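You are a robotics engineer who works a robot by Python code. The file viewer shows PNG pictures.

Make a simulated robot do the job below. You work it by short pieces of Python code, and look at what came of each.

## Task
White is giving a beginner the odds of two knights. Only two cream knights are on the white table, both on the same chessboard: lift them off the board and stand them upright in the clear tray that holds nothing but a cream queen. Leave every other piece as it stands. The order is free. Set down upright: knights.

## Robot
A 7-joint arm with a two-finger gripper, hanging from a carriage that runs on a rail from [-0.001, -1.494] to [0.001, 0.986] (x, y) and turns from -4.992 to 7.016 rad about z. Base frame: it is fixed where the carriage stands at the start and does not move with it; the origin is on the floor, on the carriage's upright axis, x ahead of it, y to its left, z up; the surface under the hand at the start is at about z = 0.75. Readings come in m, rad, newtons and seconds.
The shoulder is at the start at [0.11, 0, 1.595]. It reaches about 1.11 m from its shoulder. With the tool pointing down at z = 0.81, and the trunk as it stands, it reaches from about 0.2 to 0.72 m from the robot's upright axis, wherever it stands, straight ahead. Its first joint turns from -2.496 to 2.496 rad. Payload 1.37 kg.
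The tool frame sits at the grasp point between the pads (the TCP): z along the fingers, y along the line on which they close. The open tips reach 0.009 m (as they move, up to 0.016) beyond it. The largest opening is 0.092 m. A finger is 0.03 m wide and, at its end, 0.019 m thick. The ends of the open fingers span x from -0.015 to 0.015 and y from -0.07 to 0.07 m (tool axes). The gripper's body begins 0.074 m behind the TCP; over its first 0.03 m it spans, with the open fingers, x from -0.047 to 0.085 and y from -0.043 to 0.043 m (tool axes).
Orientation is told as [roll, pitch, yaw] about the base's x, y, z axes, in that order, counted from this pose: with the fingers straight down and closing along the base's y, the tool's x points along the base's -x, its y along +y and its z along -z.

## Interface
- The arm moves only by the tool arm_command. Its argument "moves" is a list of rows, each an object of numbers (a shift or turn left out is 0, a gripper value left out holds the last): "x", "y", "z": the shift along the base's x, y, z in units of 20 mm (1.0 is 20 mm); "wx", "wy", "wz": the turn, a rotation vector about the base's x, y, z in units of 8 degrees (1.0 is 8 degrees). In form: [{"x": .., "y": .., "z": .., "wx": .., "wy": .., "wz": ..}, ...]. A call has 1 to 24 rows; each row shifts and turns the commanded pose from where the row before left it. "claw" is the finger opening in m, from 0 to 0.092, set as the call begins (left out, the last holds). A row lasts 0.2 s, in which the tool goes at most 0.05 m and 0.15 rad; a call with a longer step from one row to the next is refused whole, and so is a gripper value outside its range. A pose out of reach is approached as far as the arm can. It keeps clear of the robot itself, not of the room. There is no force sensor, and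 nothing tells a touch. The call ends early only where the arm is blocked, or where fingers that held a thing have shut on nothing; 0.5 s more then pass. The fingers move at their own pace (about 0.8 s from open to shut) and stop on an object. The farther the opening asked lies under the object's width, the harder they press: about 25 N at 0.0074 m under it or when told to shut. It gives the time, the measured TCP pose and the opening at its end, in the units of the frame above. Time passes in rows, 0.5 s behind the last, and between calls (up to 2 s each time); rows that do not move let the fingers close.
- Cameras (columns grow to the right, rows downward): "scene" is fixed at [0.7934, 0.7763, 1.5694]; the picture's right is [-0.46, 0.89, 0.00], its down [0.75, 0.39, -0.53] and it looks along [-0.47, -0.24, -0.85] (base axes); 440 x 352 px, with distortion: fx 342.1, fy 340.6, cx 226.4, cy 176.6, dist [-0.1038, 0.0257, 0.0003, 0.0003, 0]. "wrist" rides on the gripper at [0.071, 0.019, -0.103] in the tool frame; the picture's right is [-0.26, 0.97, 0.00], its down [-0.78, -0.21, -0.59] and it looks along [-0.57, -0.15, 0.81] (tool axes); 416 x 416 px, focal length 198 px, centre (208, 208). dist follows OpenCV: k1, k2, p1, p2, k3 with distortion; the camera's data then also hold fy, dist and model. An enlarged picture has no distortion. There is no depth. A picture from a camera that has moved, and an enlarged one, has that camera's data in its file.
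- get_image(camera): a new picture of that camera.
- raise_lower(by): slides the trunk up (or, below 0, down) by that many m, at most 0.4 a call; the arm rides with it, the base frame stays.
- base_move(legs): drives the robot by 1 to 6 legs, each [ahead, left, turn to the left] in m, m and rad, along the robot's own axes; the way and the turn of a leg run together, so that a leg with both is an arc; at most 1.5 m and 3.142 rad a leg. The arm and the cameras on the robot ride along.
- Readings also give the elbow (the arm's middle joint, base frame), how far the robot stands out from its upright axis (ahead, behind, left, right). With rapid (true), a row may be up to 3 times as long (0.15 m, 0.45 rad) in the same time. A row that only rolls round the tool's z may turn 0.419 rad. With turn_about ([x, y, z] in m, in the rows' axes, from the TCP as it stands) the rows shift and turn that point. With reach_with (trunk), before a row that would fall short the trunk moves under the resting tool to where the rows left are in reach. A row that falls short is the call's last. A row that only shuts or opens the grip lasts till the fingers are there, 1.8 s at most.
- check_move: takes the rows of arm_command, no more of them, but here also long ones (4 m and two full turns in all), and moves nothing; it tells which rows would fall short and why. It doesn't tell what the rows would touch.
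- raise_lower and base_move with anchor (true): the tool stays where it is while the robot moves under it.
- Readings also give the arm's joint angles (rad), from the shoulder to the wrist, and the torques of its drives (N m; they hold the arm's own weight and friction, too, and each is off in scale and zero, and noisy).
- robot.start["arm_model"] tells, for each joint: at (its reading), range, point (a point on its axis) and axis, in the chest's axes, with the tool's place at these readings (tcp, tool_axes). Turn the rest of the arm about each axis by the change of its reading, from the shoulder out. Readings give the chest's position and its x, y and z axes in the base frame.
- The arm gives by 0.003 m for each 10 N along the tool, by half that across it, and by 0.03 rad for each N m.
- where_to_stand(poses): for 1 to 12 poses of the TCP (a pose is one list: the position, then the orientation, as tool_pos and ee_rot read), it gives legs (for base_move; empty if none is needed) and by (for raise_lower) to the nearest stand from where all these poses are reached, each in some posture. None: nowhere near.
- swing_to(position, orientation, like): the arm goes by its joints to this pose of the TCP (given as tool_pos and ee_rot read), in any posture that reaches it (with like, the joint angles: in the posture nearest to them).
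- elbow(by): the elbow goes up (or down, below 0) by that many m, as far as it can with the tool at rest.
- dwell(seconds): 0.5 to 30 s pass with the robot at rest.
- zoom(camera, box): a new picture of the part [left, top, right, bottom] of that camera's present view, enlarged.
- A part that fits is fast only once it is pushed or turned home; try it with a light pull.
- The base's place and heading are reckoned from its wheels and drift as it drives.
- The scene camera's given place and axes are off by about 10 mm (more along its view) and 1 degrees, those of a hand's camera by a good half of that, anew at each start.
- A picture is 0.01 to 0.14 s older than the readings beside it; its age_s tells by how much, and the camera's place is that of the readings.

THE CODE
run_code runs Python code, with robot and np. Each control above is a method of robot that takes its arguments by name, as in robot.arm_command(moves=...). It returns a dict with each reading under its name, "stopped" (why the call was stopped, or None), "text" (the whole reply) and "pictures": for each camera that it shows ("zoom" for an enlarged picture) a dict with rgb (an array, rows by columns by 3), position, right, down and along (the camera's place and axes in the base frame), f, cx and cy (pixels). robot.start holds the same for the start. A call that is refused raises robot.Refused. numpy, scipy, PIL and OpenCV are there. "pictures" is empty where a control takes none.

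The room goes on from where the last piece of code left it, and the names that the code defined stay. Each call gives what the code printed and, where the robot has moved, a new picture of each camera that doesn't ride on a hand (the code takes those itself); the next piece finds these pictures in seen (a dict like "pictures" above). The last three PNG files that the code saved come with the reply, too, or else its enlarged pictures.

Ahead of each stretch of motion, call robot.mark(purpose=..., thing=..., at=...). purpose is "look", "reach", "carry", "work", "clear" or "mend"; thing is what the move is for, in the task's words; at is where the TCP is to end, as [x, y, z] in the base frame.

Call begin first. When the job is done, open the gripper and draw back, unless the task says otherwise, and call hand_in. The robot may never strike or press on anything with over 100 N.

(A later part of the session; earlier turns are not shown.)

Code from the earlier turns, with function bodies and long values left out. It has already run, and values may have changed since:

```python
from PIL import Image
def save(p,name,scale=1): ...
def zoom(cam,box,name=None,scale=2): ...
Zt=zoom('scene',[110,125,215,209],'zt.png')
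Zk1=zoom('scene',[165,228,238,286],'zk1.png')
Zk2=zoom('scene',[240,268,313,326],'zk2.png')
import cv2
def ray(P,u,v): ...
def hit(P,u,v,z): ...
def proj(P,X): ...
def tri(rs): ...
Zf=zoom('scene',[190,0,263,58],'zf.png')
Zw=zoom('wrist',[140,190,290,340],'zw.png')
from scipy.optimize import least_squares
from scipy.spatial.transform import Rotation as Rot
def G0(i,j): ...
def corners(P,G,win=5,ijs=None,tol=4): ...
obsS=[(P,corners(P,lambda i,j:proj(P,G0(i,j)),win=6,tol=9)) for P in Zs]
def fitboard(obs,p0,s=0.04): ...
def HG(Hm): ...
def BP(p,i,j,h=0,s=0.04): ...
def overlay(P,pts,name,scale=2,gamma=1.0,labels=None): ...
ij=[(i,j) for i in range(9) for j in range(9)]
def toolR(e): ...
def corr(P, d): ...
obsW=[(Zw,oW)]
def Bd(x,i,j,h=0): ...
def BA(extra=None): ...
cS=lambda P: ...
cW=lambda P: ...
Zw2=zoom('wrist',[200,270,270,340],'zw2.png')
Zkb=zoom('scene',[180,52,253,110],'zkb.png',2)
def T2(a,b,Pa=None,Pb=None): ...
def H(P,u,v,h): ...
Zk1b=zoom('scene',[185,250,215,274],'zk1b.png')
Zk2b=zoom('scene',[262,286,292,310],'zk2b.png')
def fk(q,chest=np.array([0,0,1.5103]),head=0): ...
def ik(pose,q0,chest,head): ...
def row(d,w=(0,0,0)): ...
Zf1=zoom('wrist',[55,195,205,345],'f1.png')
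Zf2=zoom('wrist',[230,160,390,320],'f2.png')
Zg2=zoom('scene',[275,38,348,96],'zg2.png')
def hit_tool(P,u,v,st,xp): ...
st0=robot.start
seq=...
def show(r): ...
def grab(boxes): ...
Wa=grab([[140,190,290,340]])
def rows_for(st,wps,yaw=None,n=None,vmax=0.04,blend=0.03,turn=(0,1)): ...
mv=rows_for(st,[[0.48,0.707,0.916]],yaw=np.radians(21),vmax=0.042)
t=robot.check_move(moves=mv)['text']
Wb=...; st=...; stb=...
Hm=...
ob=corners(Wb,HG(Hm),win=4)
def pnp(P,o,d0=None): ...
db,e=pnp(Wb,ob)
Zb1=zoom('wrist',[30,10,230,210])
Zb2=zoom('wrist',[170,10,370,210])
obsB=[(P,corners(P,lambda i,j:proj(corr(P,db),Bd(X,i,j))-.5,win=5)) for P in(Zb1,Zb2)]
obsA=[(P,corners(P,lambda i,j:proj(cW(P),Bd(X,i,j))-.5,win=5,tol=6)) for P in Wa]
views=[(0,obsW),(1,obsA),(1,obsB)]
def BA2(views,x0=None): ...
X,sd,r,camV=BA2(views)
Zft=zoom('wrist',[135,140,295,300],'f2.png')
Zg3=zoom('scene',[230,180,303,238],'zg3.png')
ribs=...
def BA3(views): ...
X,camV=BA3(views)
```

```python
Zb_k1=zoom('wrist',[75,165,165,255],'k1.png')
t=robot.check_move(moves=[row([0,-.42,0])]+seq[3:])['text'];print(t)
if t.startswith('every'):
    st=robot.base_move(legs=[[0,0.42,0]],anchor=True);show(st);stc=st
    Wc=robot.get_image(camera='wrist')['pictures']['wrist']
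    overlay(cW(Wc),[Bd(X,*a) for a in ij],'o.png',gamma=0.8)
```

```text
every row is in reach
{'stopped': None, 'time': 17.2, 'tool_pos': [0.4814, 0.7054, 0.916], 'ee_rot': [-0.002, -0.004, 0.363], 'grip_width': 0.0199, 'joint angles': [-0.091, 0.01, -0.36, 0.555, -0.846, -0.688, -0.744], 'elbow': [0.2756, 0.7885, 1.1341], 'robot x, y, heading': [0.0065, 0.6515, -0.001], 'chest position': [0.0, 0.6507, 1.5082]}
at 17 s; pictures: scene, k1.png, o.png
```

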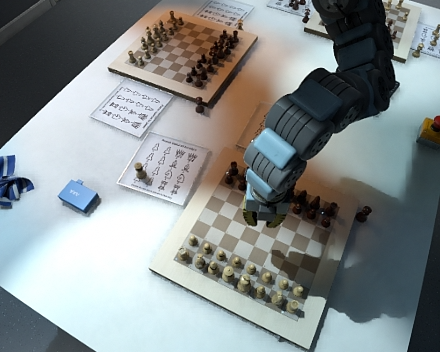

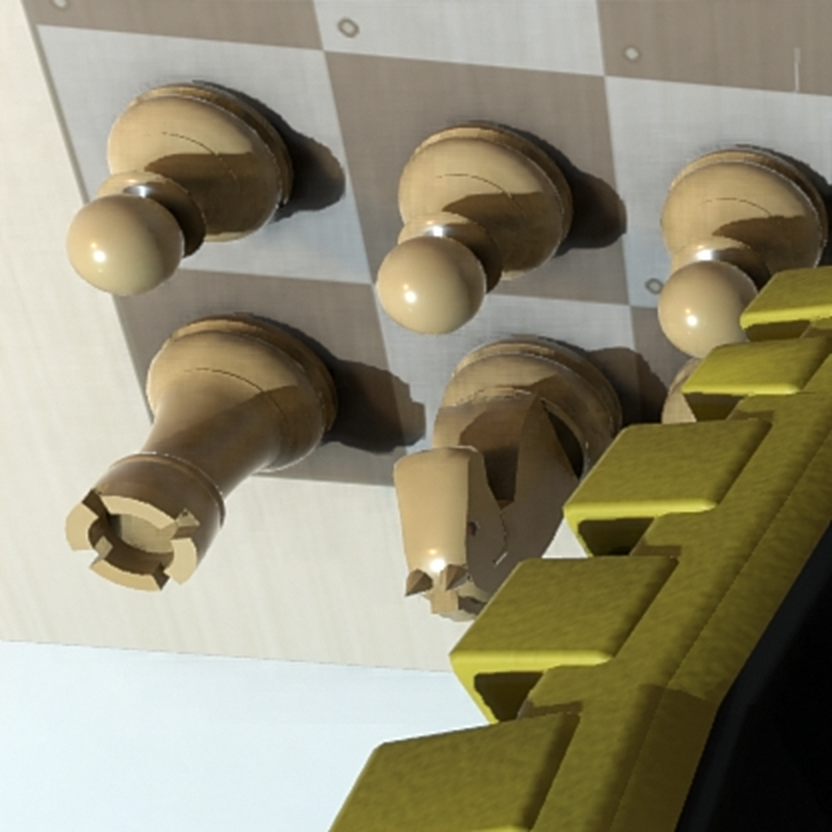

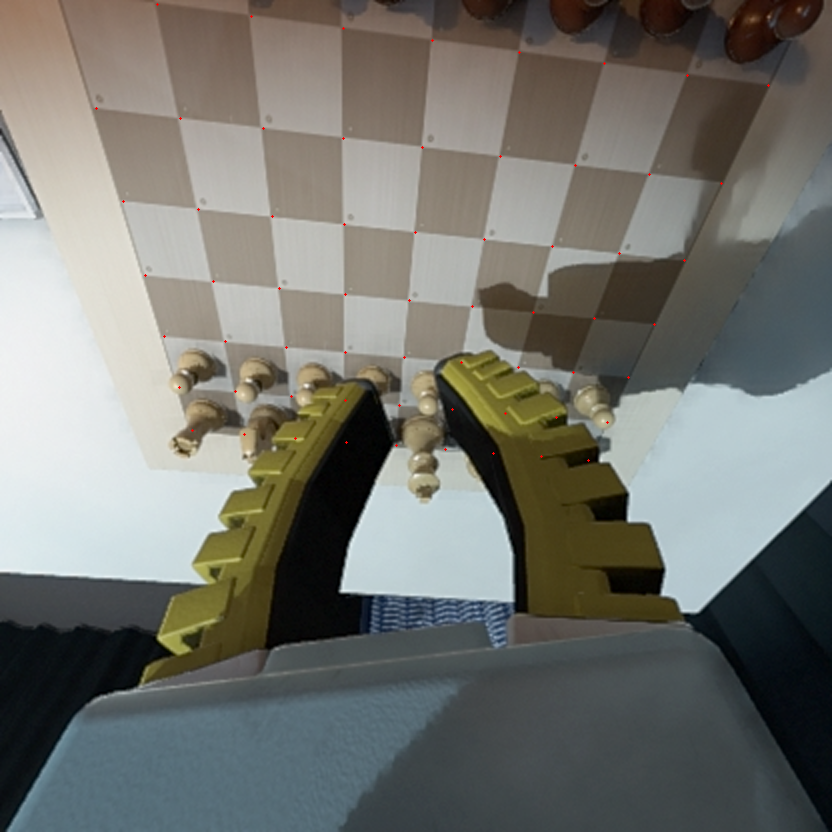

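```python
def addview(boxes,g=2,tol=6):
    Ps=grab(boxes)
    obs=[(P,corners(P,lambda i,j:proj(cW(P),Bd(X,i,j))-.5,win=5,tol=tol)) for P in Ps]
    print([len(o) for _,o in obs]);views.append((g,obs));return len(views)-1
addview([[30,10,230,210],[170,10,370,210]])
X,camV=BA3(views)
def T(*a):
    Xp,e=tri([ray(P,u/2,v/2) for P,u,v in a]);return np.round((Xp-X[:3])*1000,1),np.round(np.array(e)*1000,2)
s1=cS(Zk1);s1b=cS(Zk1b);w0=camV(0,Zw2);w2=camV(2,Zb_k1)
print('rook',T((s1,212,270),(w0,213,472),(w2,132,540)))
print('pawn b',T((s1,505,215),(w0,351,305),(w2,431,285)))
print('bishop',T((s1,579,422),(w0,546,459)))
print('earL',T((s1b,383,190),(w0,387,480),(w2,406,596)),'earR',T((s1b,453,203),(w0,407,481),(w2,443,590)))
print('noseL',T((s1b,395,110),(w0,349,390),(w2,396,461)),'noseR',T((s1b,527,130),(w0,388,379),(w2,470,451)))
print('eyeR',T((s1b,496,203),(w0,406,426),(w2,473,528)))
print('chestR',T((s1b,559,275),(w2,543,398)))
print('throat',T((s1b,490,312),(w2,500,560)))
print('K1 base',H(Zk1b,449,405,.005))
print('K2 base',H(Zk2b,451,408,.005),'ears',H(Zk2b,491,250,.0495),H(Zk2b,563,258,.0495),'nose',H(Zk2b,432,142,.034),H(Zk2b,575,155,.034))
print('rook h',H(Zk2,649,434,.0405),'bish f',H(Zk2,260,235,.0495),'pawn g',H(Zk2,532,170,.0267))
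im=np.asarray(Zkb['rgb']).astype(float)/255
im2=np.asarray(Zf['rgb']).astype(float)/255
a=cv2.resize((np.clip(im[80:185,100:185]*2,0,1)**0.6*255).astype(np.uint8),None,fx=6,fy=6,interpolation=cv2.INTER_CUBIC)
b=cv2.resize((np.clip(im2[205:310,205:290]*2,0,1)**0.6*255).astype(np.uint8),None,fx=6,fy=6,interpolation=cv2.INTER_CUBIC)
Image.fromarray(np.hstack([a,b])).save('prof.png')
```

```text
[17, 12]
board [0.6141 0.5422 0.7736 0.0085 0.0401] [0.0006 0.0009 0.0041 0.0019 0.0001]
scene [-0.0003 -0.0038 -0.0119  0.0094  0.0073  0.0075]
wrist [ 0.0005 -0.0042 -0.0009  0.0045  0.0056 -0.0072] [0.0003 0.0024 0.0032 0.0014 0.0016 0.0015]
groups [ 0.0001 -0.0004  0.    ]
[[ 0.0001 -0.      0.0002  0.0005 -0.0001 -0.0007]
 [ 0.0002  0.0007 -0.0003 -0.0018  0.0008 -0.0004]
 [-0.0001 -0.0008 -0.0003  0.0017 -0.0001  0.0006]
 [ 0.     -0.0001  0.0005  0.0002  0.0001  0.0004]]
ribs [[ 15.6441  28.4707   7.326 ]
 [ 14.3714  30.316    3.7075]
 [ 14.9949  35.3495  -7.335 ]
 [ 14.4012  37.4152 -14.4898]
 [ 14.9294  70.1907  -3.0451]] [0.8291 0.3661 4.1808]
[[ 0.1  0.3  0.2 -0.1  0.1  0.4 -0.3  0.2]
 [-0.3 -1.2 -0.   0.9  0.  -0.2  0.6 -0.4]
 [ 0.1  0.2  0.2 -0.2  0.2 -0.  -0.6  0.1]
 [-0.1 -0.5  0.2  0.3  0.3 -0.4 -0.1 -0.1]
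 [-0.1  0.8 -0.3 -0.4 -0.2  0.4  0.   0.3]]
rook (array([-19.3,  17.5,  40.4]), array([0.18, 0.19, 0.33]))
pawn b (array([-59.8,  60.9,  26.7]), array([0.17, 0.16, 0.02]))
bishop (array([-22.7,  98.4,  49.6]), array([0.09, 0.09]))
earL (array([-21.2,  59.9,  49. ]), array([0.05, 0.31, 0.33])) earR (array([-22.8,  65.3,  49.9]), array([0.43, 0.62, 0.63]))
noseL (array([-32. ,  54. ,  32.2]), array([0.44, 0.72, 0.31])) noseR (array([-35.3,  64.6,  32.5]), array([0.47, 0.25, 0.33]))
eyeR (array([-26.9,  66.7,  39.8]), array([0.14, 0.19, 0.09]))
chestR (array([-31. ,  68.8,  13.2]), array([0.34, 0.34]))
throat (array([-19.4,  69.6,  38.1]), array([0.56, 0.56]))
K1 base [-19.3392  63.9002   5.    ]
K2 base [-24.4002 262.8816   5.    ] ears [-25.3383 259.602   49.5   ] [-27.3343 264.8306  49.5   ] nose [-35.1961 252.7066  34.    ] [-39.4681 263.2835  34.    ]
rook h [-23.8362 299.1725  40.5   ] bish f [-21.6286 219.6422  49.5   ] pawn g [-63.7352 261.9331  26.7   ]
at 17 s; pictures: prof.png
```

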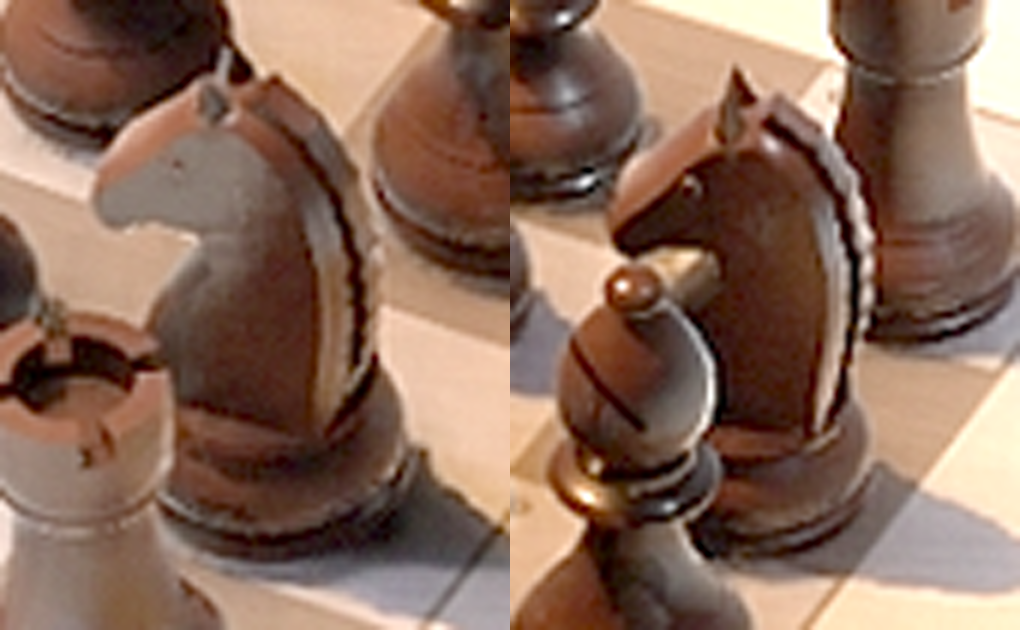

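```python
K2b=np.array([-24.4,262.9,0])/1000;K1b=np.array([-19.3,63.8,0])/1000
def gp(Kb,yaw,u,v,h):
    c,s=np.cos(yaw),np.sin(yaw);return X[:3]+Kb+np.array([c*u-s*v,s*u+c*v,h])
yw2=np.radians(23)
G2=gp(K2b,yw2,-.012,0,.044);print(G2)
hov=G2+[0,0,.028]
mv=rows_for(st,[hov+[0,0,.025],hov],yaw=yw2,vmax=0.03,blend=0.04)
t=robot.check_move(moves=mv+[row([0,0,-.03])])['text'];print(len(mv),t)
if t.startswith('every'):
    robot.mark(purpose='reach',thing='cream knight on g1',at=list(map(float,G2)))
    st=robot.arm_command(moves=mv);show(st);std=st
    Wd=robot.get_image(camera='wrist')['pictures']['wrist']
    overlay(cW(Wd),[Bd(X,*a) for a in ij],'o.png',gamma=0.8)
    Zd=zoom('wrist',[125,100,285,260],'zd.png')
```

```text
[0.5787 0.8004 0.8176]
9 every row is in reach
{'stopped': None, 'time': 19.3, 'tool_pos': [0.579, 0.7995, 0.8451], 'ee_rot': [-0.001, 0.004, 0.399], 'grip_width': 0.0199, 'joint angles': [0.298, 0.08, -0.476, 0.305, -0.916, -0.536, -0.415], 'elbow': [0.3548, 0.8016, 1.1462], 'robot x, y, heading': [0.0065, 0.6515, -0.001], 'chest position': [0.0, 0.6508, 1.5077]}
at 19 s; pictures: scene, o.png, zd.png
```

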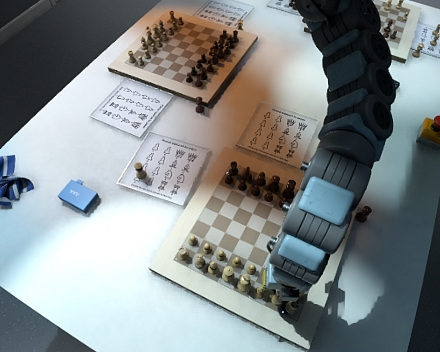

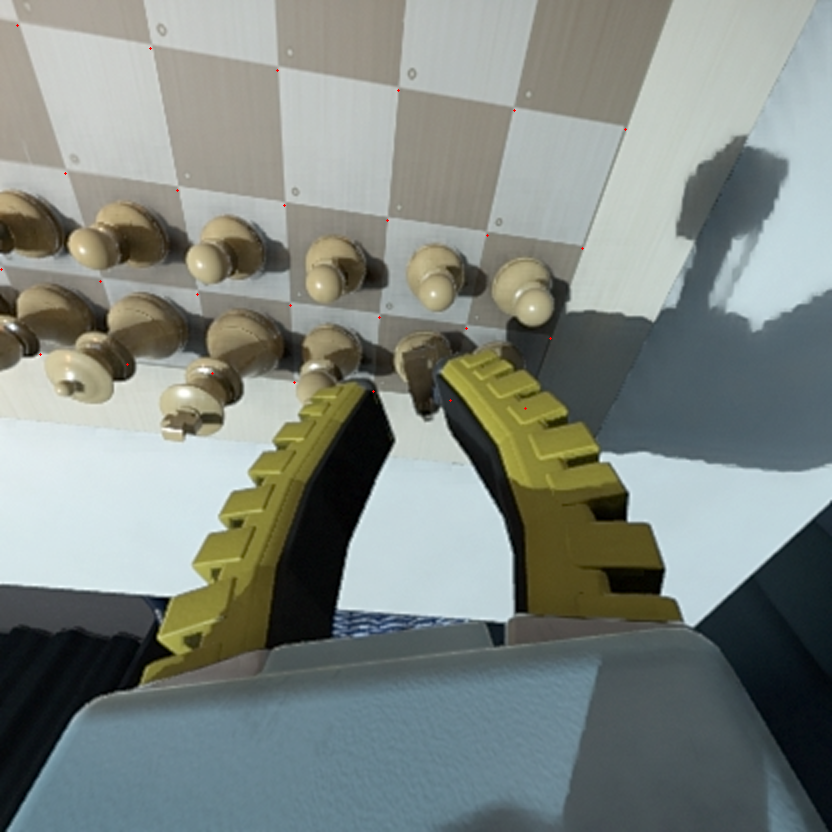

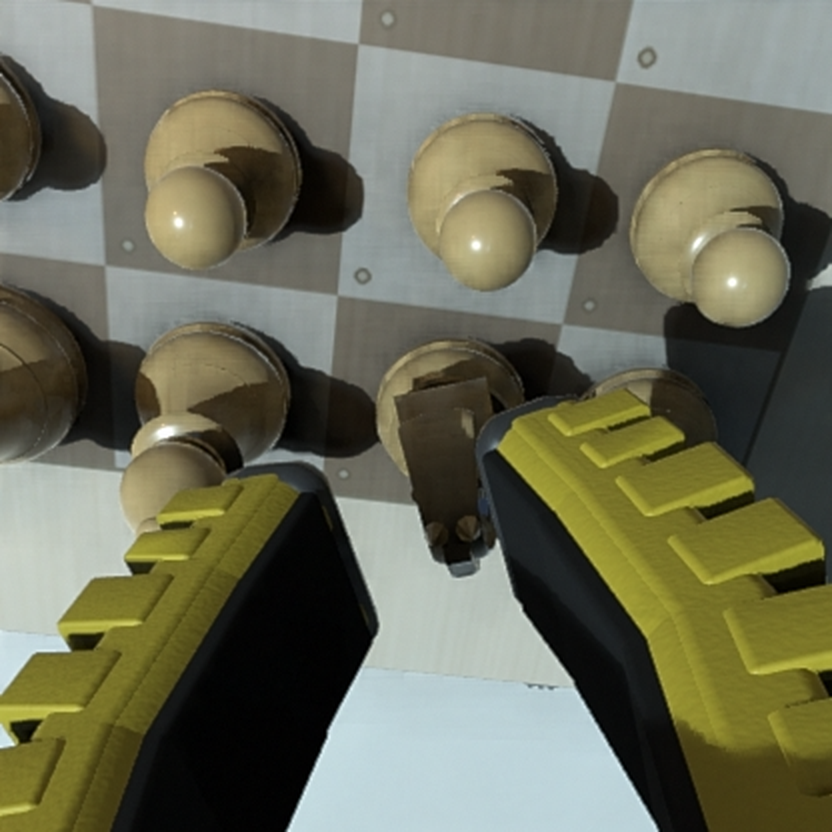

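```python
kd=addview([[40,5,210,175],[160,10,330,180]])
X,camV=BA3(views)
def intool(P,Xw,st):
    # world point -> tool frame, through the camera of this view
    Q=cW(P[1]);Pc=P[0]
    Rc=np.stack([Pc['right'],Pc['down'],Pc['along']],1);Rq=np.stack([Q['right'],Q['down'],Q['along']],1)
    Y=Rq@Rc.T@(Xw-Pc['position'])+Q['position']
    return np.round(toolR(st['ee_rot']).T@(Y-np.array(st['tool_pos']))*1000,1)
wd=camV(kd,Zd);s2b=cS(Zk2b);s2=cS(Zk2)
for n,a in dict(earL=((s2b,491,250),(wd,437,545)),earR=((s2b,563,258),(wd,471,540)),noseL=((s2b,432,142),(wd,399,428)),noseR=((s2b,575,155),(wd,473,409)),pawng=((s2,532,170),(wd,487,240))).items():
    p,e=T(*a);print(n,p,e,intool((wd,Zd),X[:3]+p/1000,st))
print('base',H(Zk2b,451,408,.005),intool((wd,Zd),X[:3]+H(Zk2b,451,408,.005)/1000,st))
print('rook',intool((wd,Zd),X[:3]+H(Zk2,649,434,.0405)/1000,st),'bishop',intool((wd,Zd),X[:3]+H(Zk2,260,235,.0495)/1000,st))
Zs_d=zoom('scene',[240,268,313,326],'zs.png')
```

```text
[10, 5]
board [0.6139 0.5422 0.7734 0.0087 0.0401] [0.0006 0.0007 0.004  0.0018 0.0001]
scene [-0.0002 -0.0037 -0.0115  0.0095  0.0073  0.0073]
wrist [ 0.0004 -0.0041 -0.001   0.0049  0.0062 -0.0074] [0.0003 0.0024 0.0032 0.0013 0.0015 0.0015]
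groups [ 0.0001 -0.0004  0.    ]
[[ 0.     -0.0002  0.0002  0.0006 -0.0004 -0.0007]
 [ 0.0001  0.0005 -0.0002 -0.0017  0.0004 -0.0004]
 [-0.     -0.0012 -0.      0.0016 -0.0004  0.0007]
 [ 0.     -0.0005  0.0007  0.0003 -0.0002  0.0006]
 [-0.0001  0.0013 -0.0005 -0.0003  0.0013 -0.0005]]
ribs [[ 15.6804  28.4443   7.0632]
 [ 14.408   30.2869   3.447 ]
 [ 15.0334  35.3123  -7.5953]
 [ 14.4411  37.3737 -14.7475]
 [ 14.8892  70.2211  -3.1454]] [0.8065 0.3658 4.1652]
[[ 0.1  0.2  0.2 -0.1  0.1  0.4 -0.3  0.2]
 [-0.3 -1.2 -0.   0.9 -0.  -0.2  0.5 -0.3]
 [ 0.1  0.2  0.2 -0.2  0.2 -0.  -0.7  0.1]
 [-0.1 -0.5  0.2  0.3  0.3 -0.3 -0.1 -0.1]
 [-0.1  0.7 -0.3 -0.4 -0.2  0.2  0.1  0.2]]
earL [-25.5 259.8  49. ] [0.26 0.26] [-9.  -1.2 23.9]
earR [-27.4 264.8  49.4] [0.03 0.03] [-9.2  4.2 23.5]
noseL [-35.5 252.7  33.1] [0.06 0.06] [ 2.9 -3.8 39.8]
noseR [-40.  263.5  32.4] [0.16 0.16] [ 2.9  7.9 40.5]
pawng [-63.9 261.9  26.3] [0.02 0.02] [25.5 15.7 46.7]
base [-24.4481 262.8417   5.    ] [-11.3   1.2  67.9]
rook [-25.8  34.4  32.3] bishop [  3.2 -39.7  23.4]
at 19 s; pictures: zs.png
```

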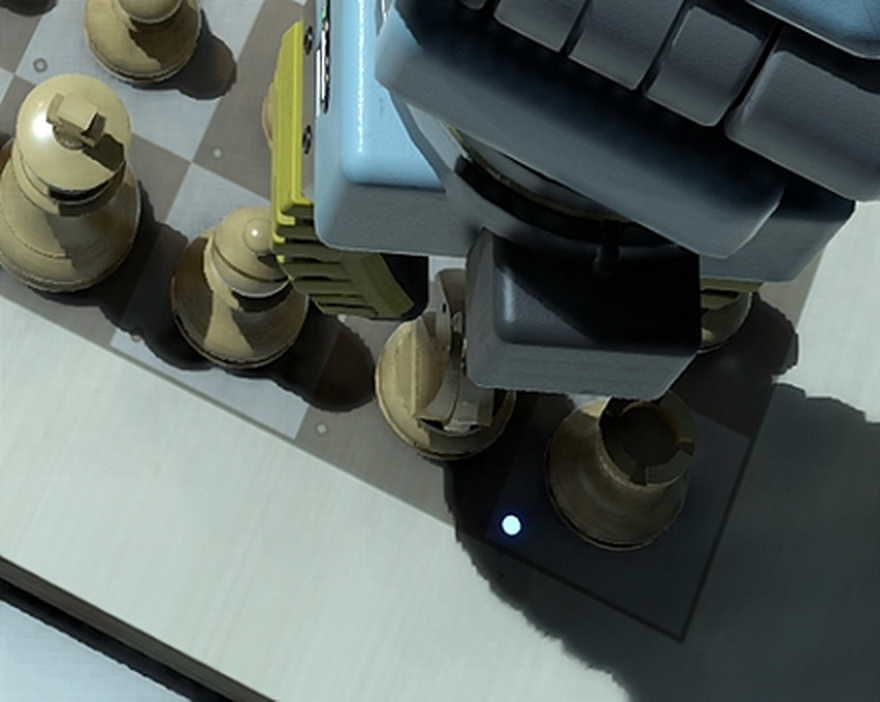

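```python
def tl(st,d): return np.array(st['tool_pos'])+toolR(st['ee_rot'])@(np.array(d)/1000)
tgt=tl(st,[0.7,1.3,28.9]);print(tgt)
mv=rows_for(st,[tgt+[0,0,.016],tgt],n=5,blend=0.008)
st=robot.arm_command(moves=mv);show(st);ste=st
Ze=zoom('wrist',[125,130,285,290],'ze.png')
Zs_e=zoom('scene',[240,268,313,326],'zs.png')
```

```text
[0.5778 0.8004 0.8162]
{'stopped': None, 'time': 20.6, 'tool_pos': [0.5783, 0.8001, 0.8173], 'ee_rot': [0.001, 0.004, 0.398], 'grip_width': 0.0199, 'joint angles': [0.335, 0.084, -0.454, 0.274, -0.871, -0.508, -0.367], 'elbow': [0.3567, 0.7958, 1.1303], 'robot x, y, heading': [0.0065, 0.6515, -0.001], 'chest position': [0.0001, 0.6507, 1.5077]}
at 21 s; pictures: scene, ze.png, zs.png
```

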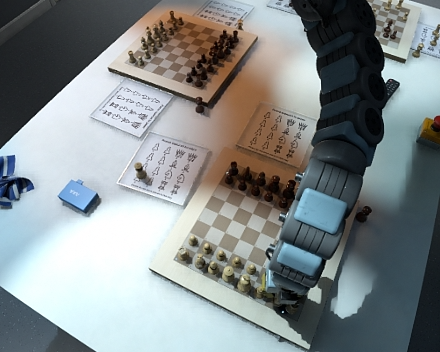

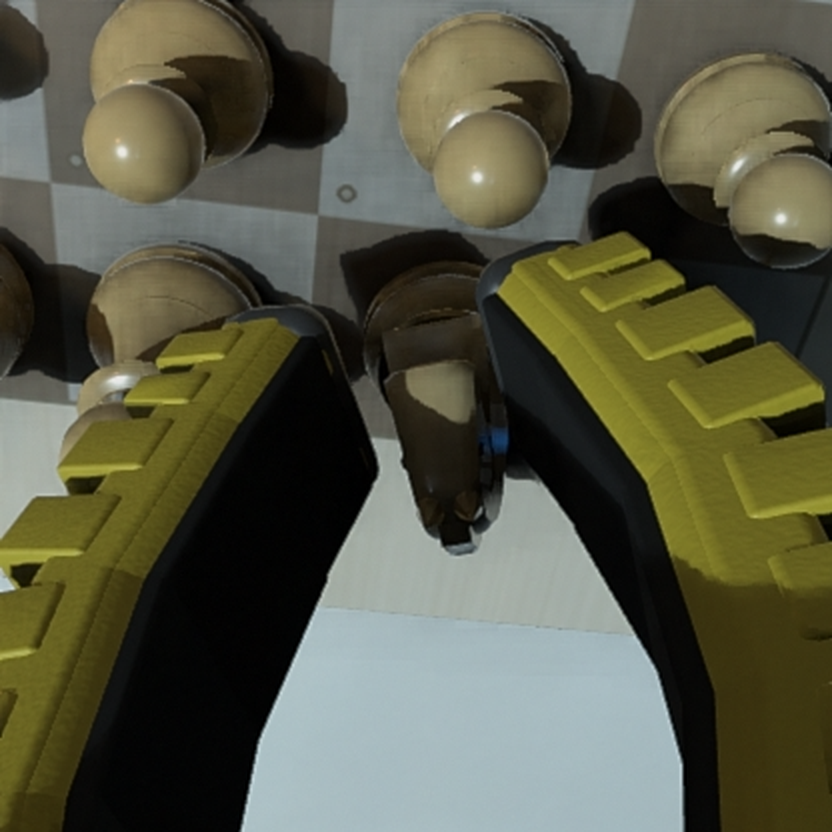

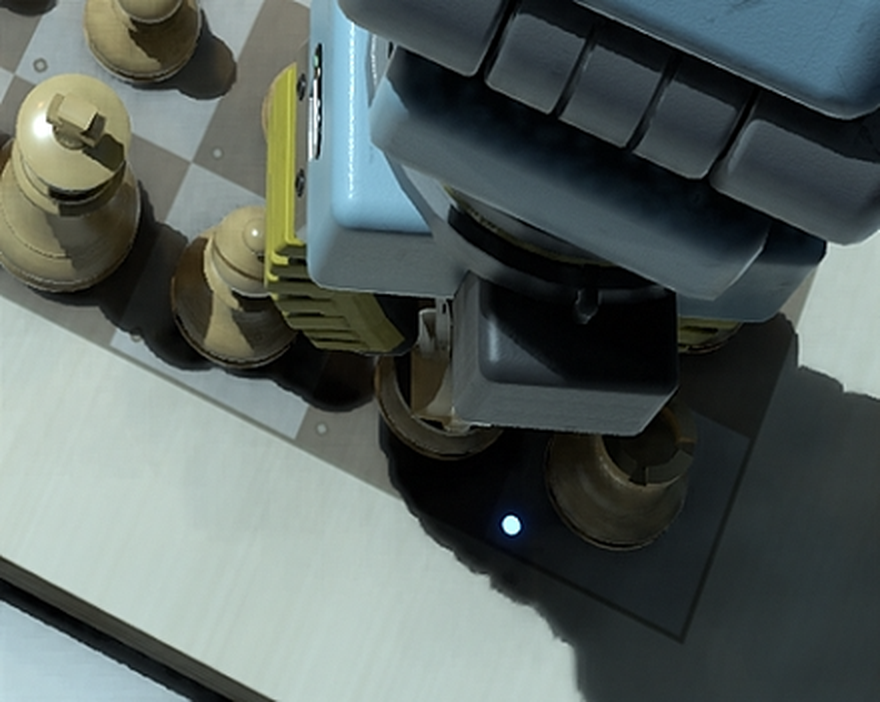

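```python
def shift(A,B,box):
    l,t,r_,b=[int(v/2) for v in box]
    g=lambda P:cv2.cvtColor(np.asarray(P['rgb']).astype(np.uint8),cv2.COLOR_RGB2GRAY).astype(np.float32)[t:b,l:r_]
    w=np.eye(2,3,dtype=np.float32)
    try: cc,w=cv2.findTransformECC(g(A),g(B),w,cv2.MOTION_TRANSLATION,(3,100,1e-5),None,1)
    except Exception as e: return None
    return round(cc,3),w[:,2]
print('bishop head',shift(Zs_d,Zs_e,[200,200,258,262]),'king',shift(Zs_d,Zs_e,[10,70,135,200]))
st=robot.arm_command(moves=[row([0,0,0])],claw=0.005);show(st);stf=st
Zf_=zoom('wrist',[125,130,285,290],'ze.png')
Zs_f=zoom('scene',[240,268,313,326],'zs.png')
print('bishop head',shift(Zs_d,Zs_f,[200,200,258,262]))
```

```text
bishop head (0.994, array([-0.0344,  0.019 ], dtype=float32)) king (0.999, array([-0.0085, -0.0084], dtype=float32))
{'stopped': None, 'time': 21.2, 'tool_pos': [0.5782, 0.8004, 0.8177], 'ee_rot': [0.001, 0.004, 0.398], 'grip_width': 0.0088, 'joint angles': [0.335, 0.084, -0.454, 0.274, -0.871, -0.508, -0.367], 'elbow': [0.3568, 0.7936, 1.1338], 'robot x, y, heading': [0.0065, 0.6515, -0.001], 'chest position': [0.0, 0.6508, 1.5078]}
bishop head (0.994, array([-0.0293,  0.0286], dtype=float32))
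at 21 s; pictures: scene, ze.png, zs.png
```

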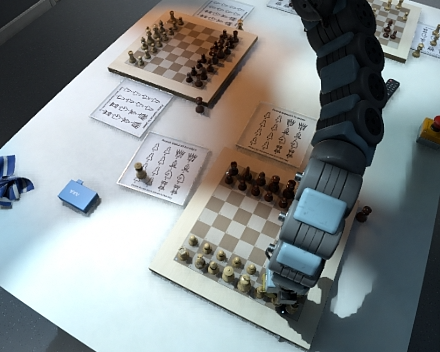

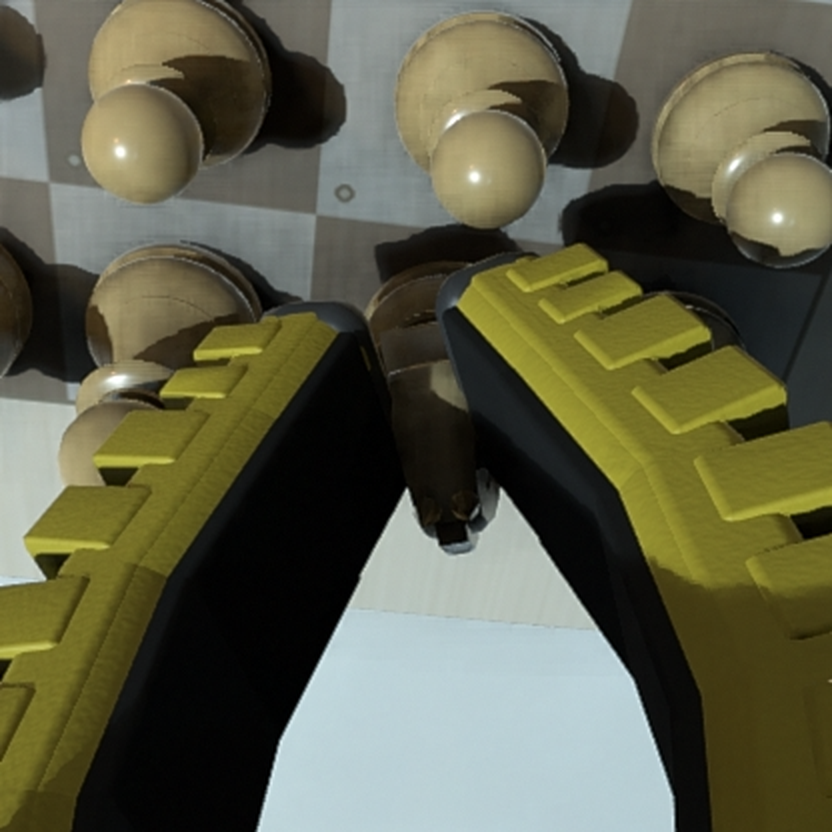

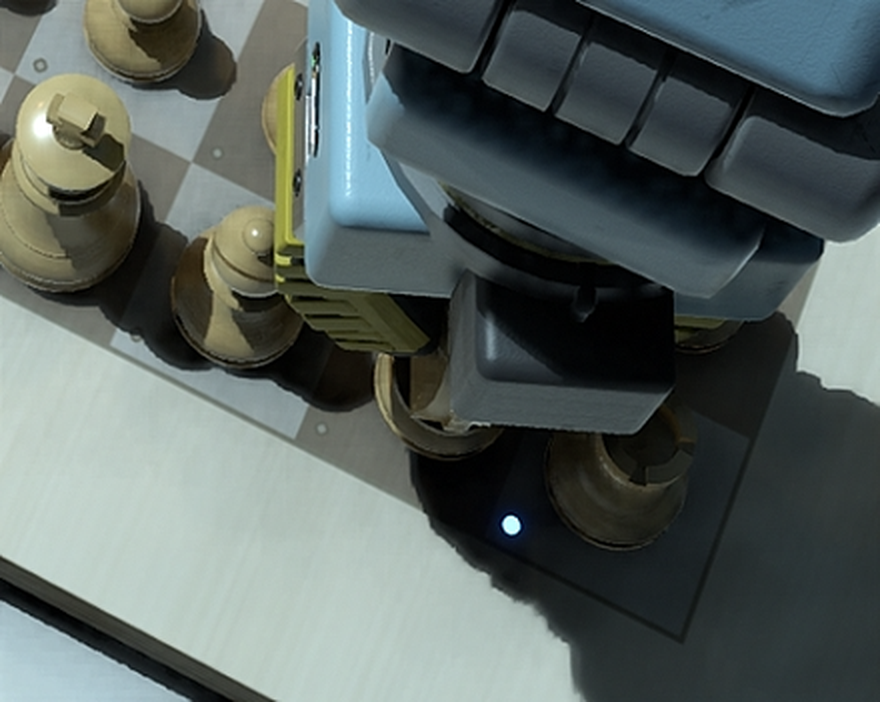

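```python
sT=cS(Zt);wT=camV(0,Zw)
for n,a,b in [('rook2 no',(524,577),(123,437)),('kn2 no',(571,484),(84,391)),('rook1 no',(418,543),(57,454))]: print(n,T((sT,*a),(wT,*b)))
zfl=X[2]-0.0205
s1_=hit(sT,496/2,415/2,zfl);s2_=hit(sT,598/2,447/2,zfl);dv=(s2_-s1_)/np.linalg.norm(s2_-s1_)
PA=s1_-0.005*dv;PB=s2_+0.005*dv;print(PA,PB,'queen',hit(sT,135,207.5,zfl+.007))
TA=gp(PA-X[:3],yw2,-.012,0,.0443);print(TA)
p=np.array(st['tool_pos'])
mv=rows_for(st,[p+[0,0,.095],[TA[0],TA[1],0.885],TA+[0,0,.028]],yaw=yw2,n=24,blend=0.04)
print(max(np.hypot(np.hypot(m['x'],m['y']),m['z']) for m in mv)*.02)
t=robot.check_move(moves=mv)['text'];print(len(mv),t)
if t.startswith('every'):
    robot.mark(purpose='carry',thing='cream knight from g1',at=list(map(float,TA)))
    st=robot.arm_command(moves=mv);show(st);stg=st
    Wg=robot.get_image(camera='wrist')['pictures']['wrist'];save(Wg,'w.png',2)
    Zg_=zoom('wrist',[125,130,285,290],'ze.png')
    Zs_g=zoom('scene',[110,125,215,209],'zs.png')
```

```text
rook2 no (array([-163.4, -108.7,  -20.7]), array([0.12, 0.12]))
kn2 no (array([-201.9, -113.5,  -20.4]), array([0.28, 0.28]))
rook1 no (array([-158.3, -147.8,  -21.2]), array([0.37, 0.37]))
[0.4003 0.3853 0.7529] [0.394  0.4339 0.7529] queen [0.4388 0.3237 0.7599]
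[0.3892 0.3806 0.7972]
0.03664563826677785
24 every row is in reach
{'stopped': None, 'time': 26.5, 'tool_pos': [0.3879, 0.3816, 0.8242], 'ee_rot': [0.003, -0.002, 0.406], 'grip_width': 0.0054, 'joint angles': [1.159, -0.012, -0.443, 0.436, -0.887, -0.55, -1.703], 'elbow': [0.3274, 0.597, 1.1164], 'robot x, y, heading': [0.0065, 0.6515, -0.001], 'chest position': [0.0001, 0.6508, 1.5079]}
at 26 s; pictures: scene, w.png, ze.png, zs.png
```

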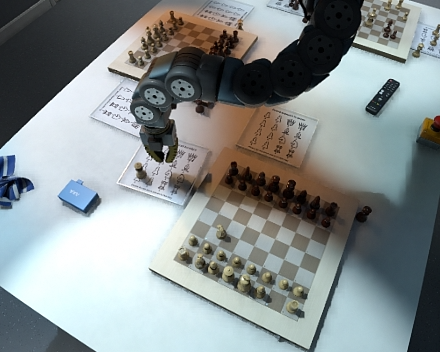

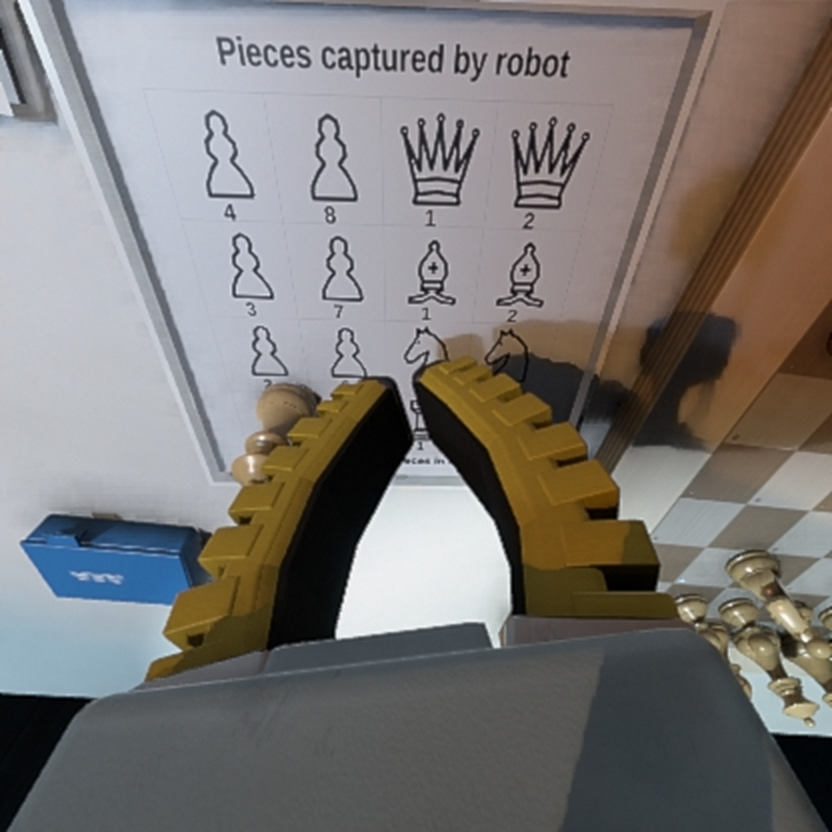

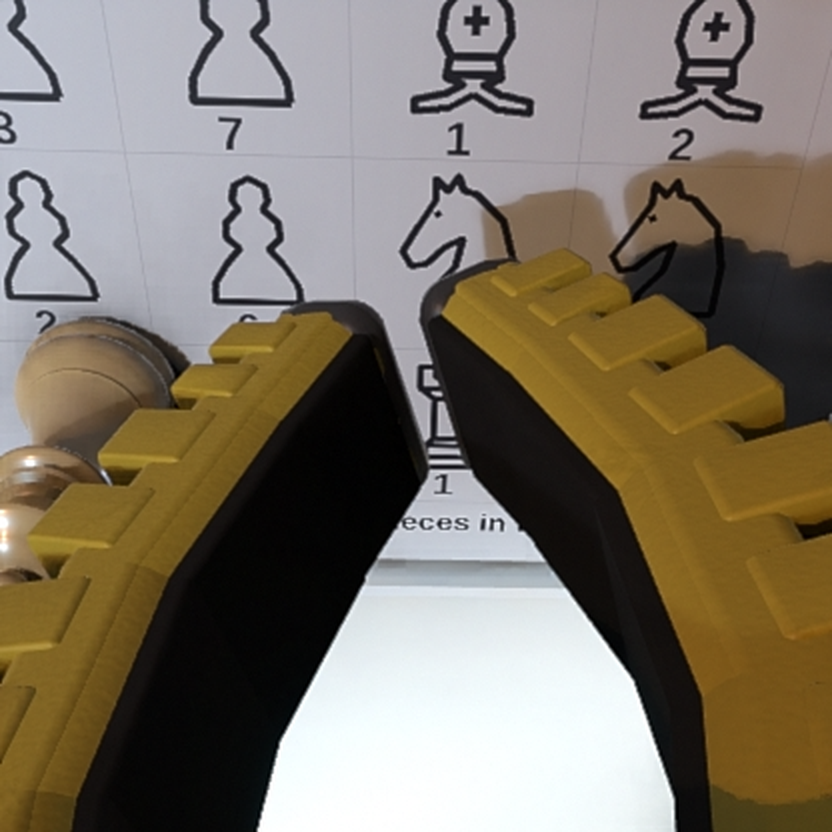

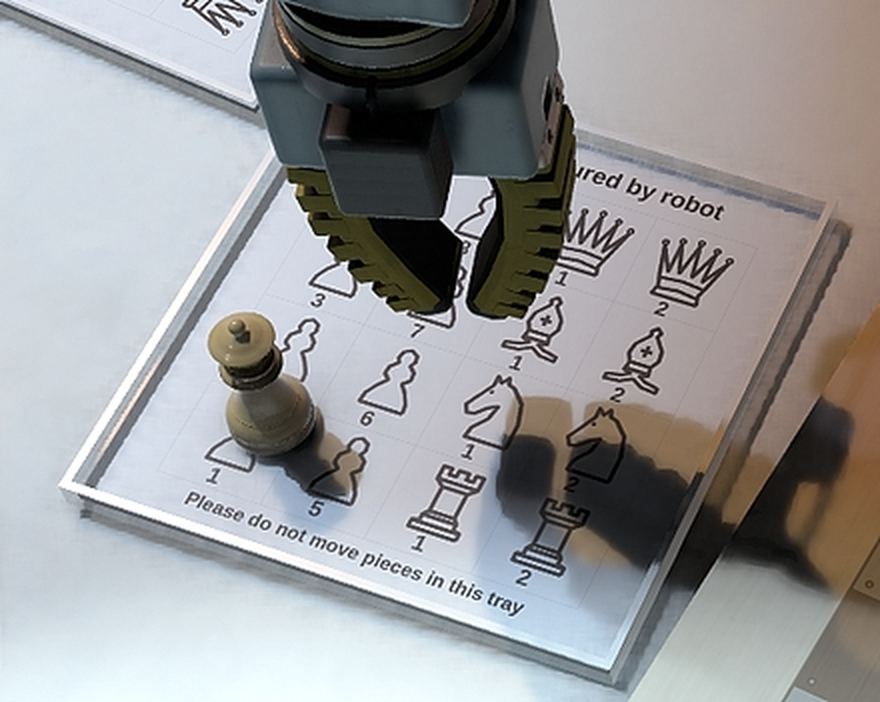

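```python
Zn=zoom('scene',[160,205,330,341],'z.png')
Zn2=zoom('scene',[200,215,245,251],'z2.png')
Zn3=zoom('wrist',[326,260,416,350],'z3.png')
```

```text
at 26 s; pictures: z.png, z2.png, z3.png
```

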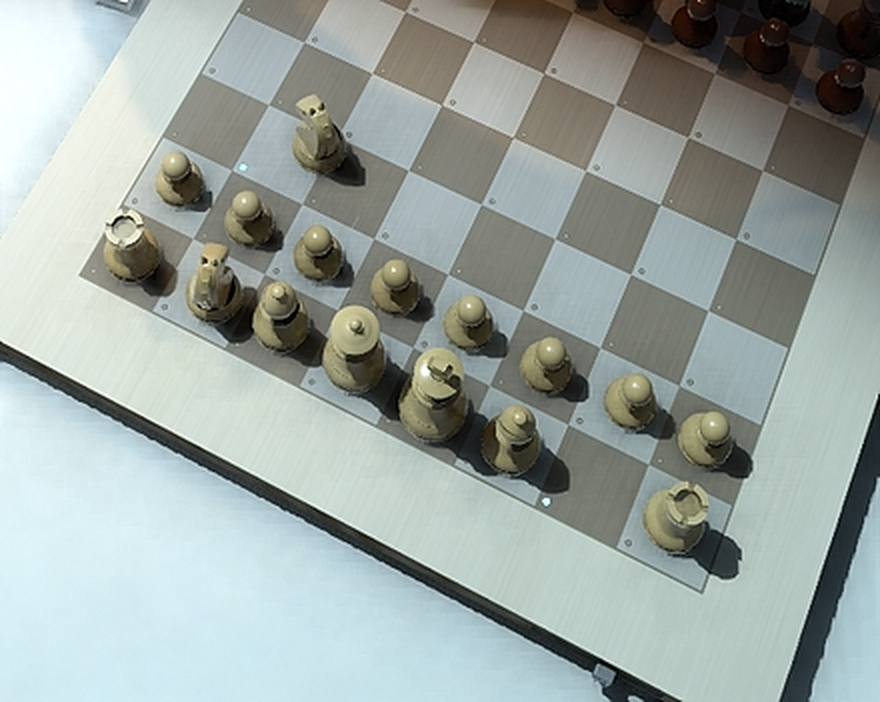

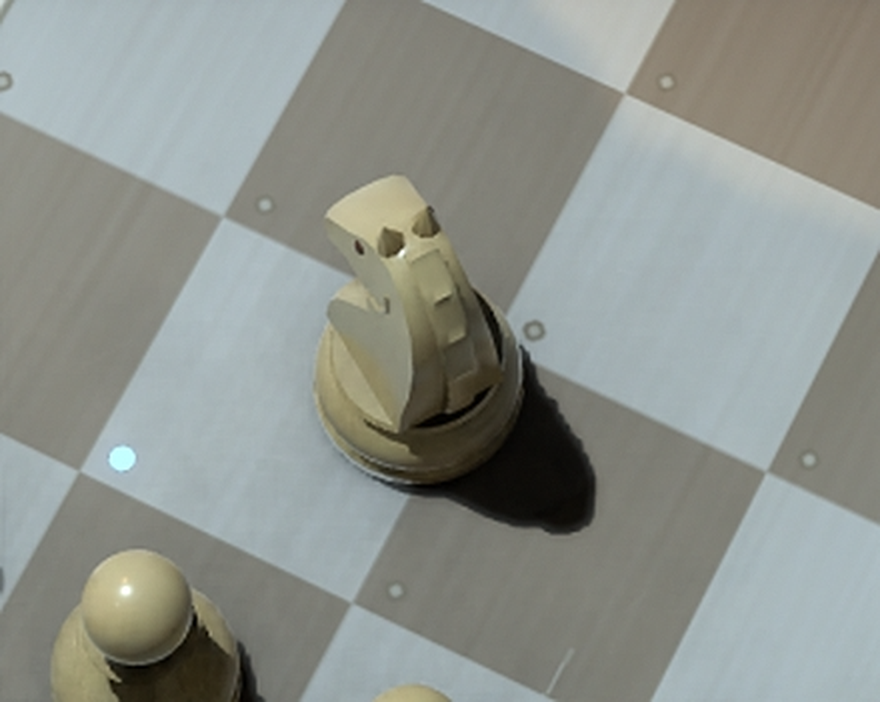

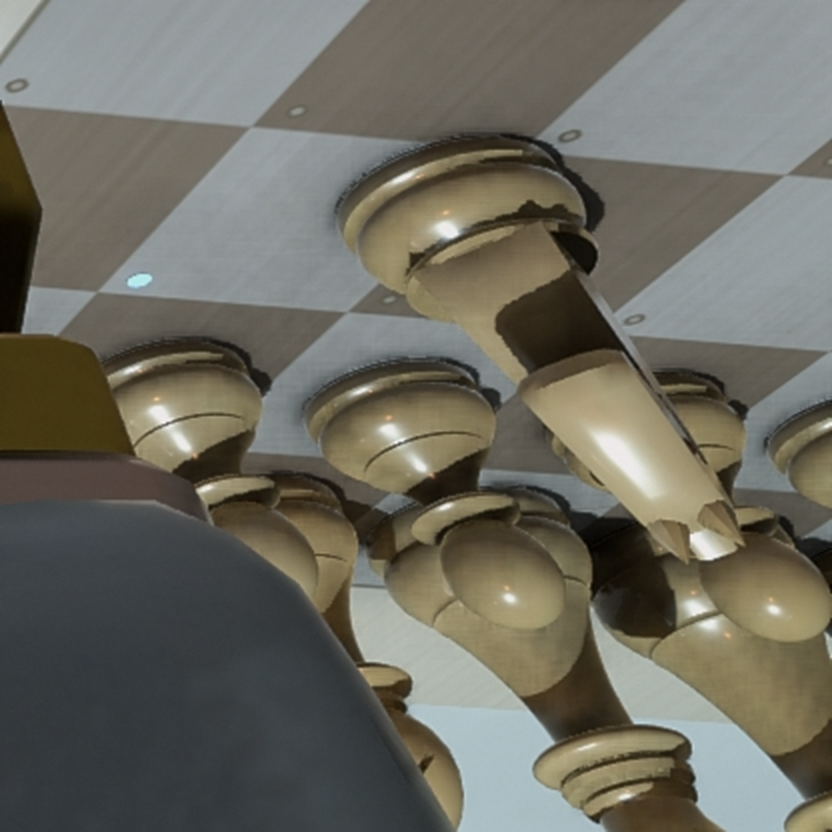

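```python
oN={(1,3):np.array([252,127])/2-.5,(1,2):np.array([97,292])/2-.5,(2,2):np.array([345,313])/2-.5,(3,3):np.array([788,175])/2-.5}
for k in oN: print(k,proj(cW(Zn3),Bd(X,*k))*2,(oN[k]+.5)*2)
views.append((2,[(Zn3,oN)]));kg=len(views)-1
X,camV=BA3(views)
sn=cS(Zn2);wn=camV(kg,Zn3)
for n,a in dict(earL=((sn,385,227),(wn,688,562)),earR=((sn,431,206),(wn,742,546)),noseL=((sn,326,215),(wn,521,393)),noseR=((sn,403,176),(wn,621,352))).items(): print(n,*T(*a))
print('base',H(Zn2,419,377,.005))
print('side bottom edge',H(Zn2,333,325,.013),H(Zn2,398,430,.013),'back',H(Zn2,398,430,.013),H(Zn2,502,380,.022))
print('mane',H(Zn2,424,255,.046),H(Zn2,460,375,.034))
wg=camV(kg,Zg_);sT=cS(Zt)
for n,a,b in [('b1',(516,362),(458,139)),('b2',(617,396),(680,145)),('7',(416,334),(231,133)),('r1',(418,543),(443,484))]: print(n,*T((sT,*a),(wg,*b)),T((sT,*a),(cW(Zg_),*b))[0])
Zw_t=zoom('wrist',[290,0,380,90],'z3.png')
```

```text
(1, 3) [237.2611 129.6273] [252. 127.]
(1, 2) [ 84.9054 294.6357] [ 97. 292.]
(2, 2) [334.972  315.0566] [345. 313.]
(3, 3) [772.213  178.1071] [788. 175.]
board [0.6134 0.5426 0.7739 0.0072 0.0401] [0.0005 0.0006 0.004  0.0016 0.0001]
scene [-0.0002 -0.0038 -0.011   0.0096  0.0081  0.0086]
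wrist [ 0.0006 -0.0039 -0.001   0.0046  0.0055 -0.0064] [0.0003 0.0023 0.0032 0.0012 0.0013 0.0013]
groups [0.001 0.    0.   ]
[[ 0.     -0.0002  0.0002  0.0008 -0.0005 -0.0005]
 [ 0.0003  0.0005 -0.0002 -0.0014  0.0009 -0.0003]
 [-0.0001 -0.0013 -0.0003  0.0019 -0.0006  0.0009]
 [ 0.0003 -0.0006  0.0005  0.0006 -0.0001  0.0009]
 [-0.      0.0013 -0.0008 -0.0001  0.0011 -0.0003]
 [-0.0004  0.0001  0.0006 -0.0011 -0.0001 -0.0001]]
ribs [[ 15.41    28.4677   7.0078]
 [ 14.1436  30.3104   3.3713]
 [ 14.7791  35.3366  -7.6824]
 [ 14.1947  37.3964 -14.8496]
 [ 14.6807  70.2187  -3.3025]] [0.792  0.3645 4.1483]
[[ 0.1  0.4  0.1 -0.2  0.1  0.5 -0.3  0.2]
 [-0.3 -1.1 -0.   0.8 -0.  -0.2  0.6 -0.4]
 [ 0.1  0.3  0.2 -0.3  0.1  0.1 -0.6  0.1]
 [-0.1 -0.4  0.1  0.2  0.3 -0.3 -0.1 -0.1]
 [ 0.   1.  -0.4 -0.7 -0.3  0.2  0.2 -0. ]]
earL [-109.9   69.7   49.2] [0.02 0.02]
earR [-114.7   73.3   49.3] [0.38 0.38]
noseL [-114.5   58.4   32.1] [0.13 0.13]
noseR [-124.    64.7   31.7] [0.09 0.09]
base [-110.2366   73.8222    5.    ]
side bottom edge [-108.6385   62.1906   13.    ] [-99.6429  76.3728  13.    ] back [-99.6429  76.3728  13.    ] [-108.4794   86.8466   22.    ]
mane [-110.0047   75.1105   46.    ] [-102.2319   84.1049   34.    ]
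b1 [-236.4 -156.6  -20. ] [0.24 0.24] [-236.6 -156.5  -20.3]
b2 [-240.7 -118.   -21. ] [0.1 0.1] [-241.  -117.8  -21.1]
7 [-231.1 -195.6  -21.6] [0.18 0.18] [-231.3 -195.6  -22. ]
r1 [-158.4 -147.1  -20.6] [0.4 0.4] [-158.6 -147.   -20.8]
at 26 s; pictures: z3.png
```

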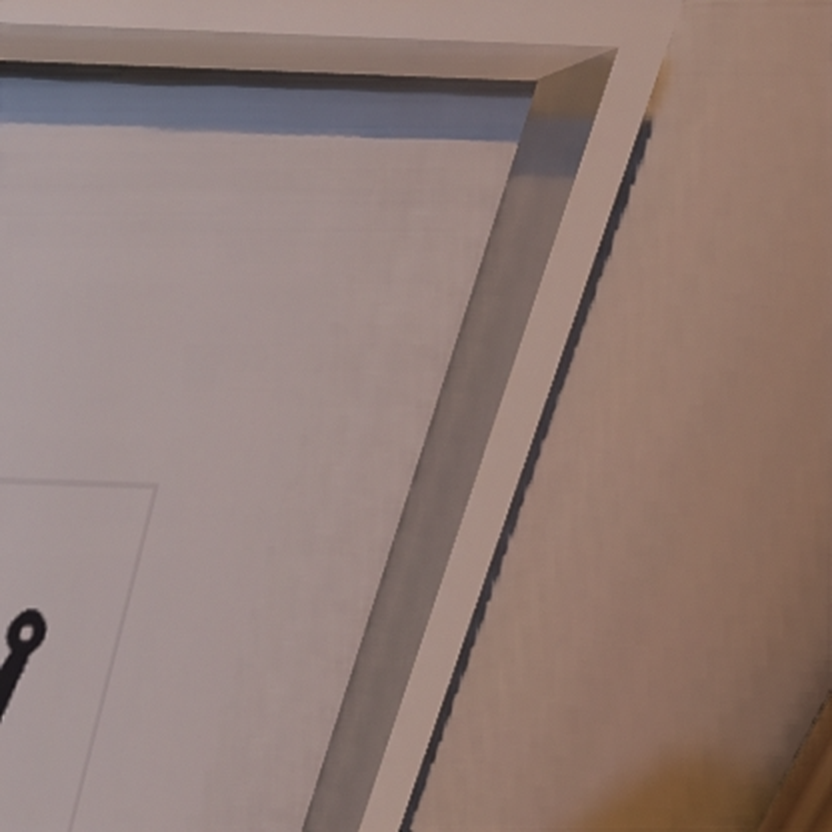

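```python
KNb=np.array([-110.3,73.8,0])/1000;ywN=np.radians(55.5)
GN=gp(KNb,ywN,.001,0,.033);print(GN)
p=np.array(st['tool_pos'])
mv=rows_for(st,[[p[0]+.02,p[1]+.05,0.862],[GN[0],GN[1],0.866],GN],yaw=ywN,n=16,blend=0.025,turn=(0.03,0.72))
t=robot.check_move(moves=mv)['text'];print(len(mv),t)
if t.startswith('every'):
    robot.mark(purpose='mend',thing='dropped cream knight',at=list(map(float,GN)))
    st=robot.arm_command(moves=mv,claw=0.026);show(st);sth=st
    Zh=zoom('wrist',[125,130,285,290],'ze.png')
    Zs_h=zoom('scene',[185,200,258,258],'zs.png')
    kh=addview([[40,5,210,175],[160,10,330,180],[240,60,410,230]]);X,camV=BA3(views)
    print('knight in tool',intool((camV(kh,Zh),Zh),X[:3]+KNb,st))
```

```text
[0.5036 0.6172 0.8069]
16 every row is in reach
{'stopped': None, 'time': 30.0, 'tool_pos': [0.5033, 0.6169, 0.8067], 'ee_rot': [-0.006, -0.001, 0.965], 'grip_width': 0.0271, 'joint angles': [0.599, -0.017, -0.476, 0.398, -0.953, -0.508, -1.583], 'elbow': [0.3221, 0.7436, 1.1189], 'robot x, y, heading': [0.0065, 0.6515, -0.001], 'chest position': [0.0007, 0.6506, 1.5101]}
[1, 3, 4]
board [0.6134 0.5423 0.7738 0.0075 0.0401] [0.0005 0.0005 0.004  0.0016 0.0001]
scene [-0.0004 -0.004  -0.0111  0.0095  0.0079  0.0084]
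wrist [ 0.0006 -0.0038 -0.001   0.0048  0.0052 -0.0065] [0.0003 0.0023 0.0032 0.0012 0.0013 0.0013]
groups [ 0.0006 -0.0003  0.    ]
[[ 0.     -0.0002  0.0002  0.0007 -0.0003 -0.0007]
 [ 0.0002  0.0005 -0.0003 -0.0015  0.001  -0.0005]
 [-0.0001 -0.0013 -0.0003  0.0019 -0.0003  0.0006]
 [ 0.     -0.0006  0.0005  0.0005 -0.      0.0005]
 [-0.0003  0.0012 -0.0008 -0.0001  0.0013 -0.0007]
 [-0.0007  0.0001  0.0005 -0.0012 -0.0001 -0.0001]
 [ 0.0007  0.0005  0.0001  0.0001 -0.0012  0.0014]]
ribs [[ 15.4319  28.4498   6.9261]
 [ 14.1646  30.2919   3.2957]
 [ 14.7935  35.3163  -7.7474]
 [ 14.2055  37.376  -14.907 ]
 [ 14.6882  70.1841  -3.355 ]] [0.7875 0.3632 4.1437]
[[ 0.1  0.4  0.1 -0.2  0.1  0.4 -0.3  0.2]
 [-0.3 -1.1 -0.   0.8 -0.  -0.2  0.6 -0.4]
 [ 0.1  0.3  0.2 -0.3  0.2  0.  -0.6  0.1]
 [-0.1 -0.4  0.1  0.2  0.3 -0.3 -0.1 -0.2]
 [ 0.1  0.9 -0.3 -0.7 -0.2  0.1  0.2 -0. ]]
knight in tool [ 1.4 -0.6 33.1]
at 30 s; pictures: scene, ze.png, zs.png
```

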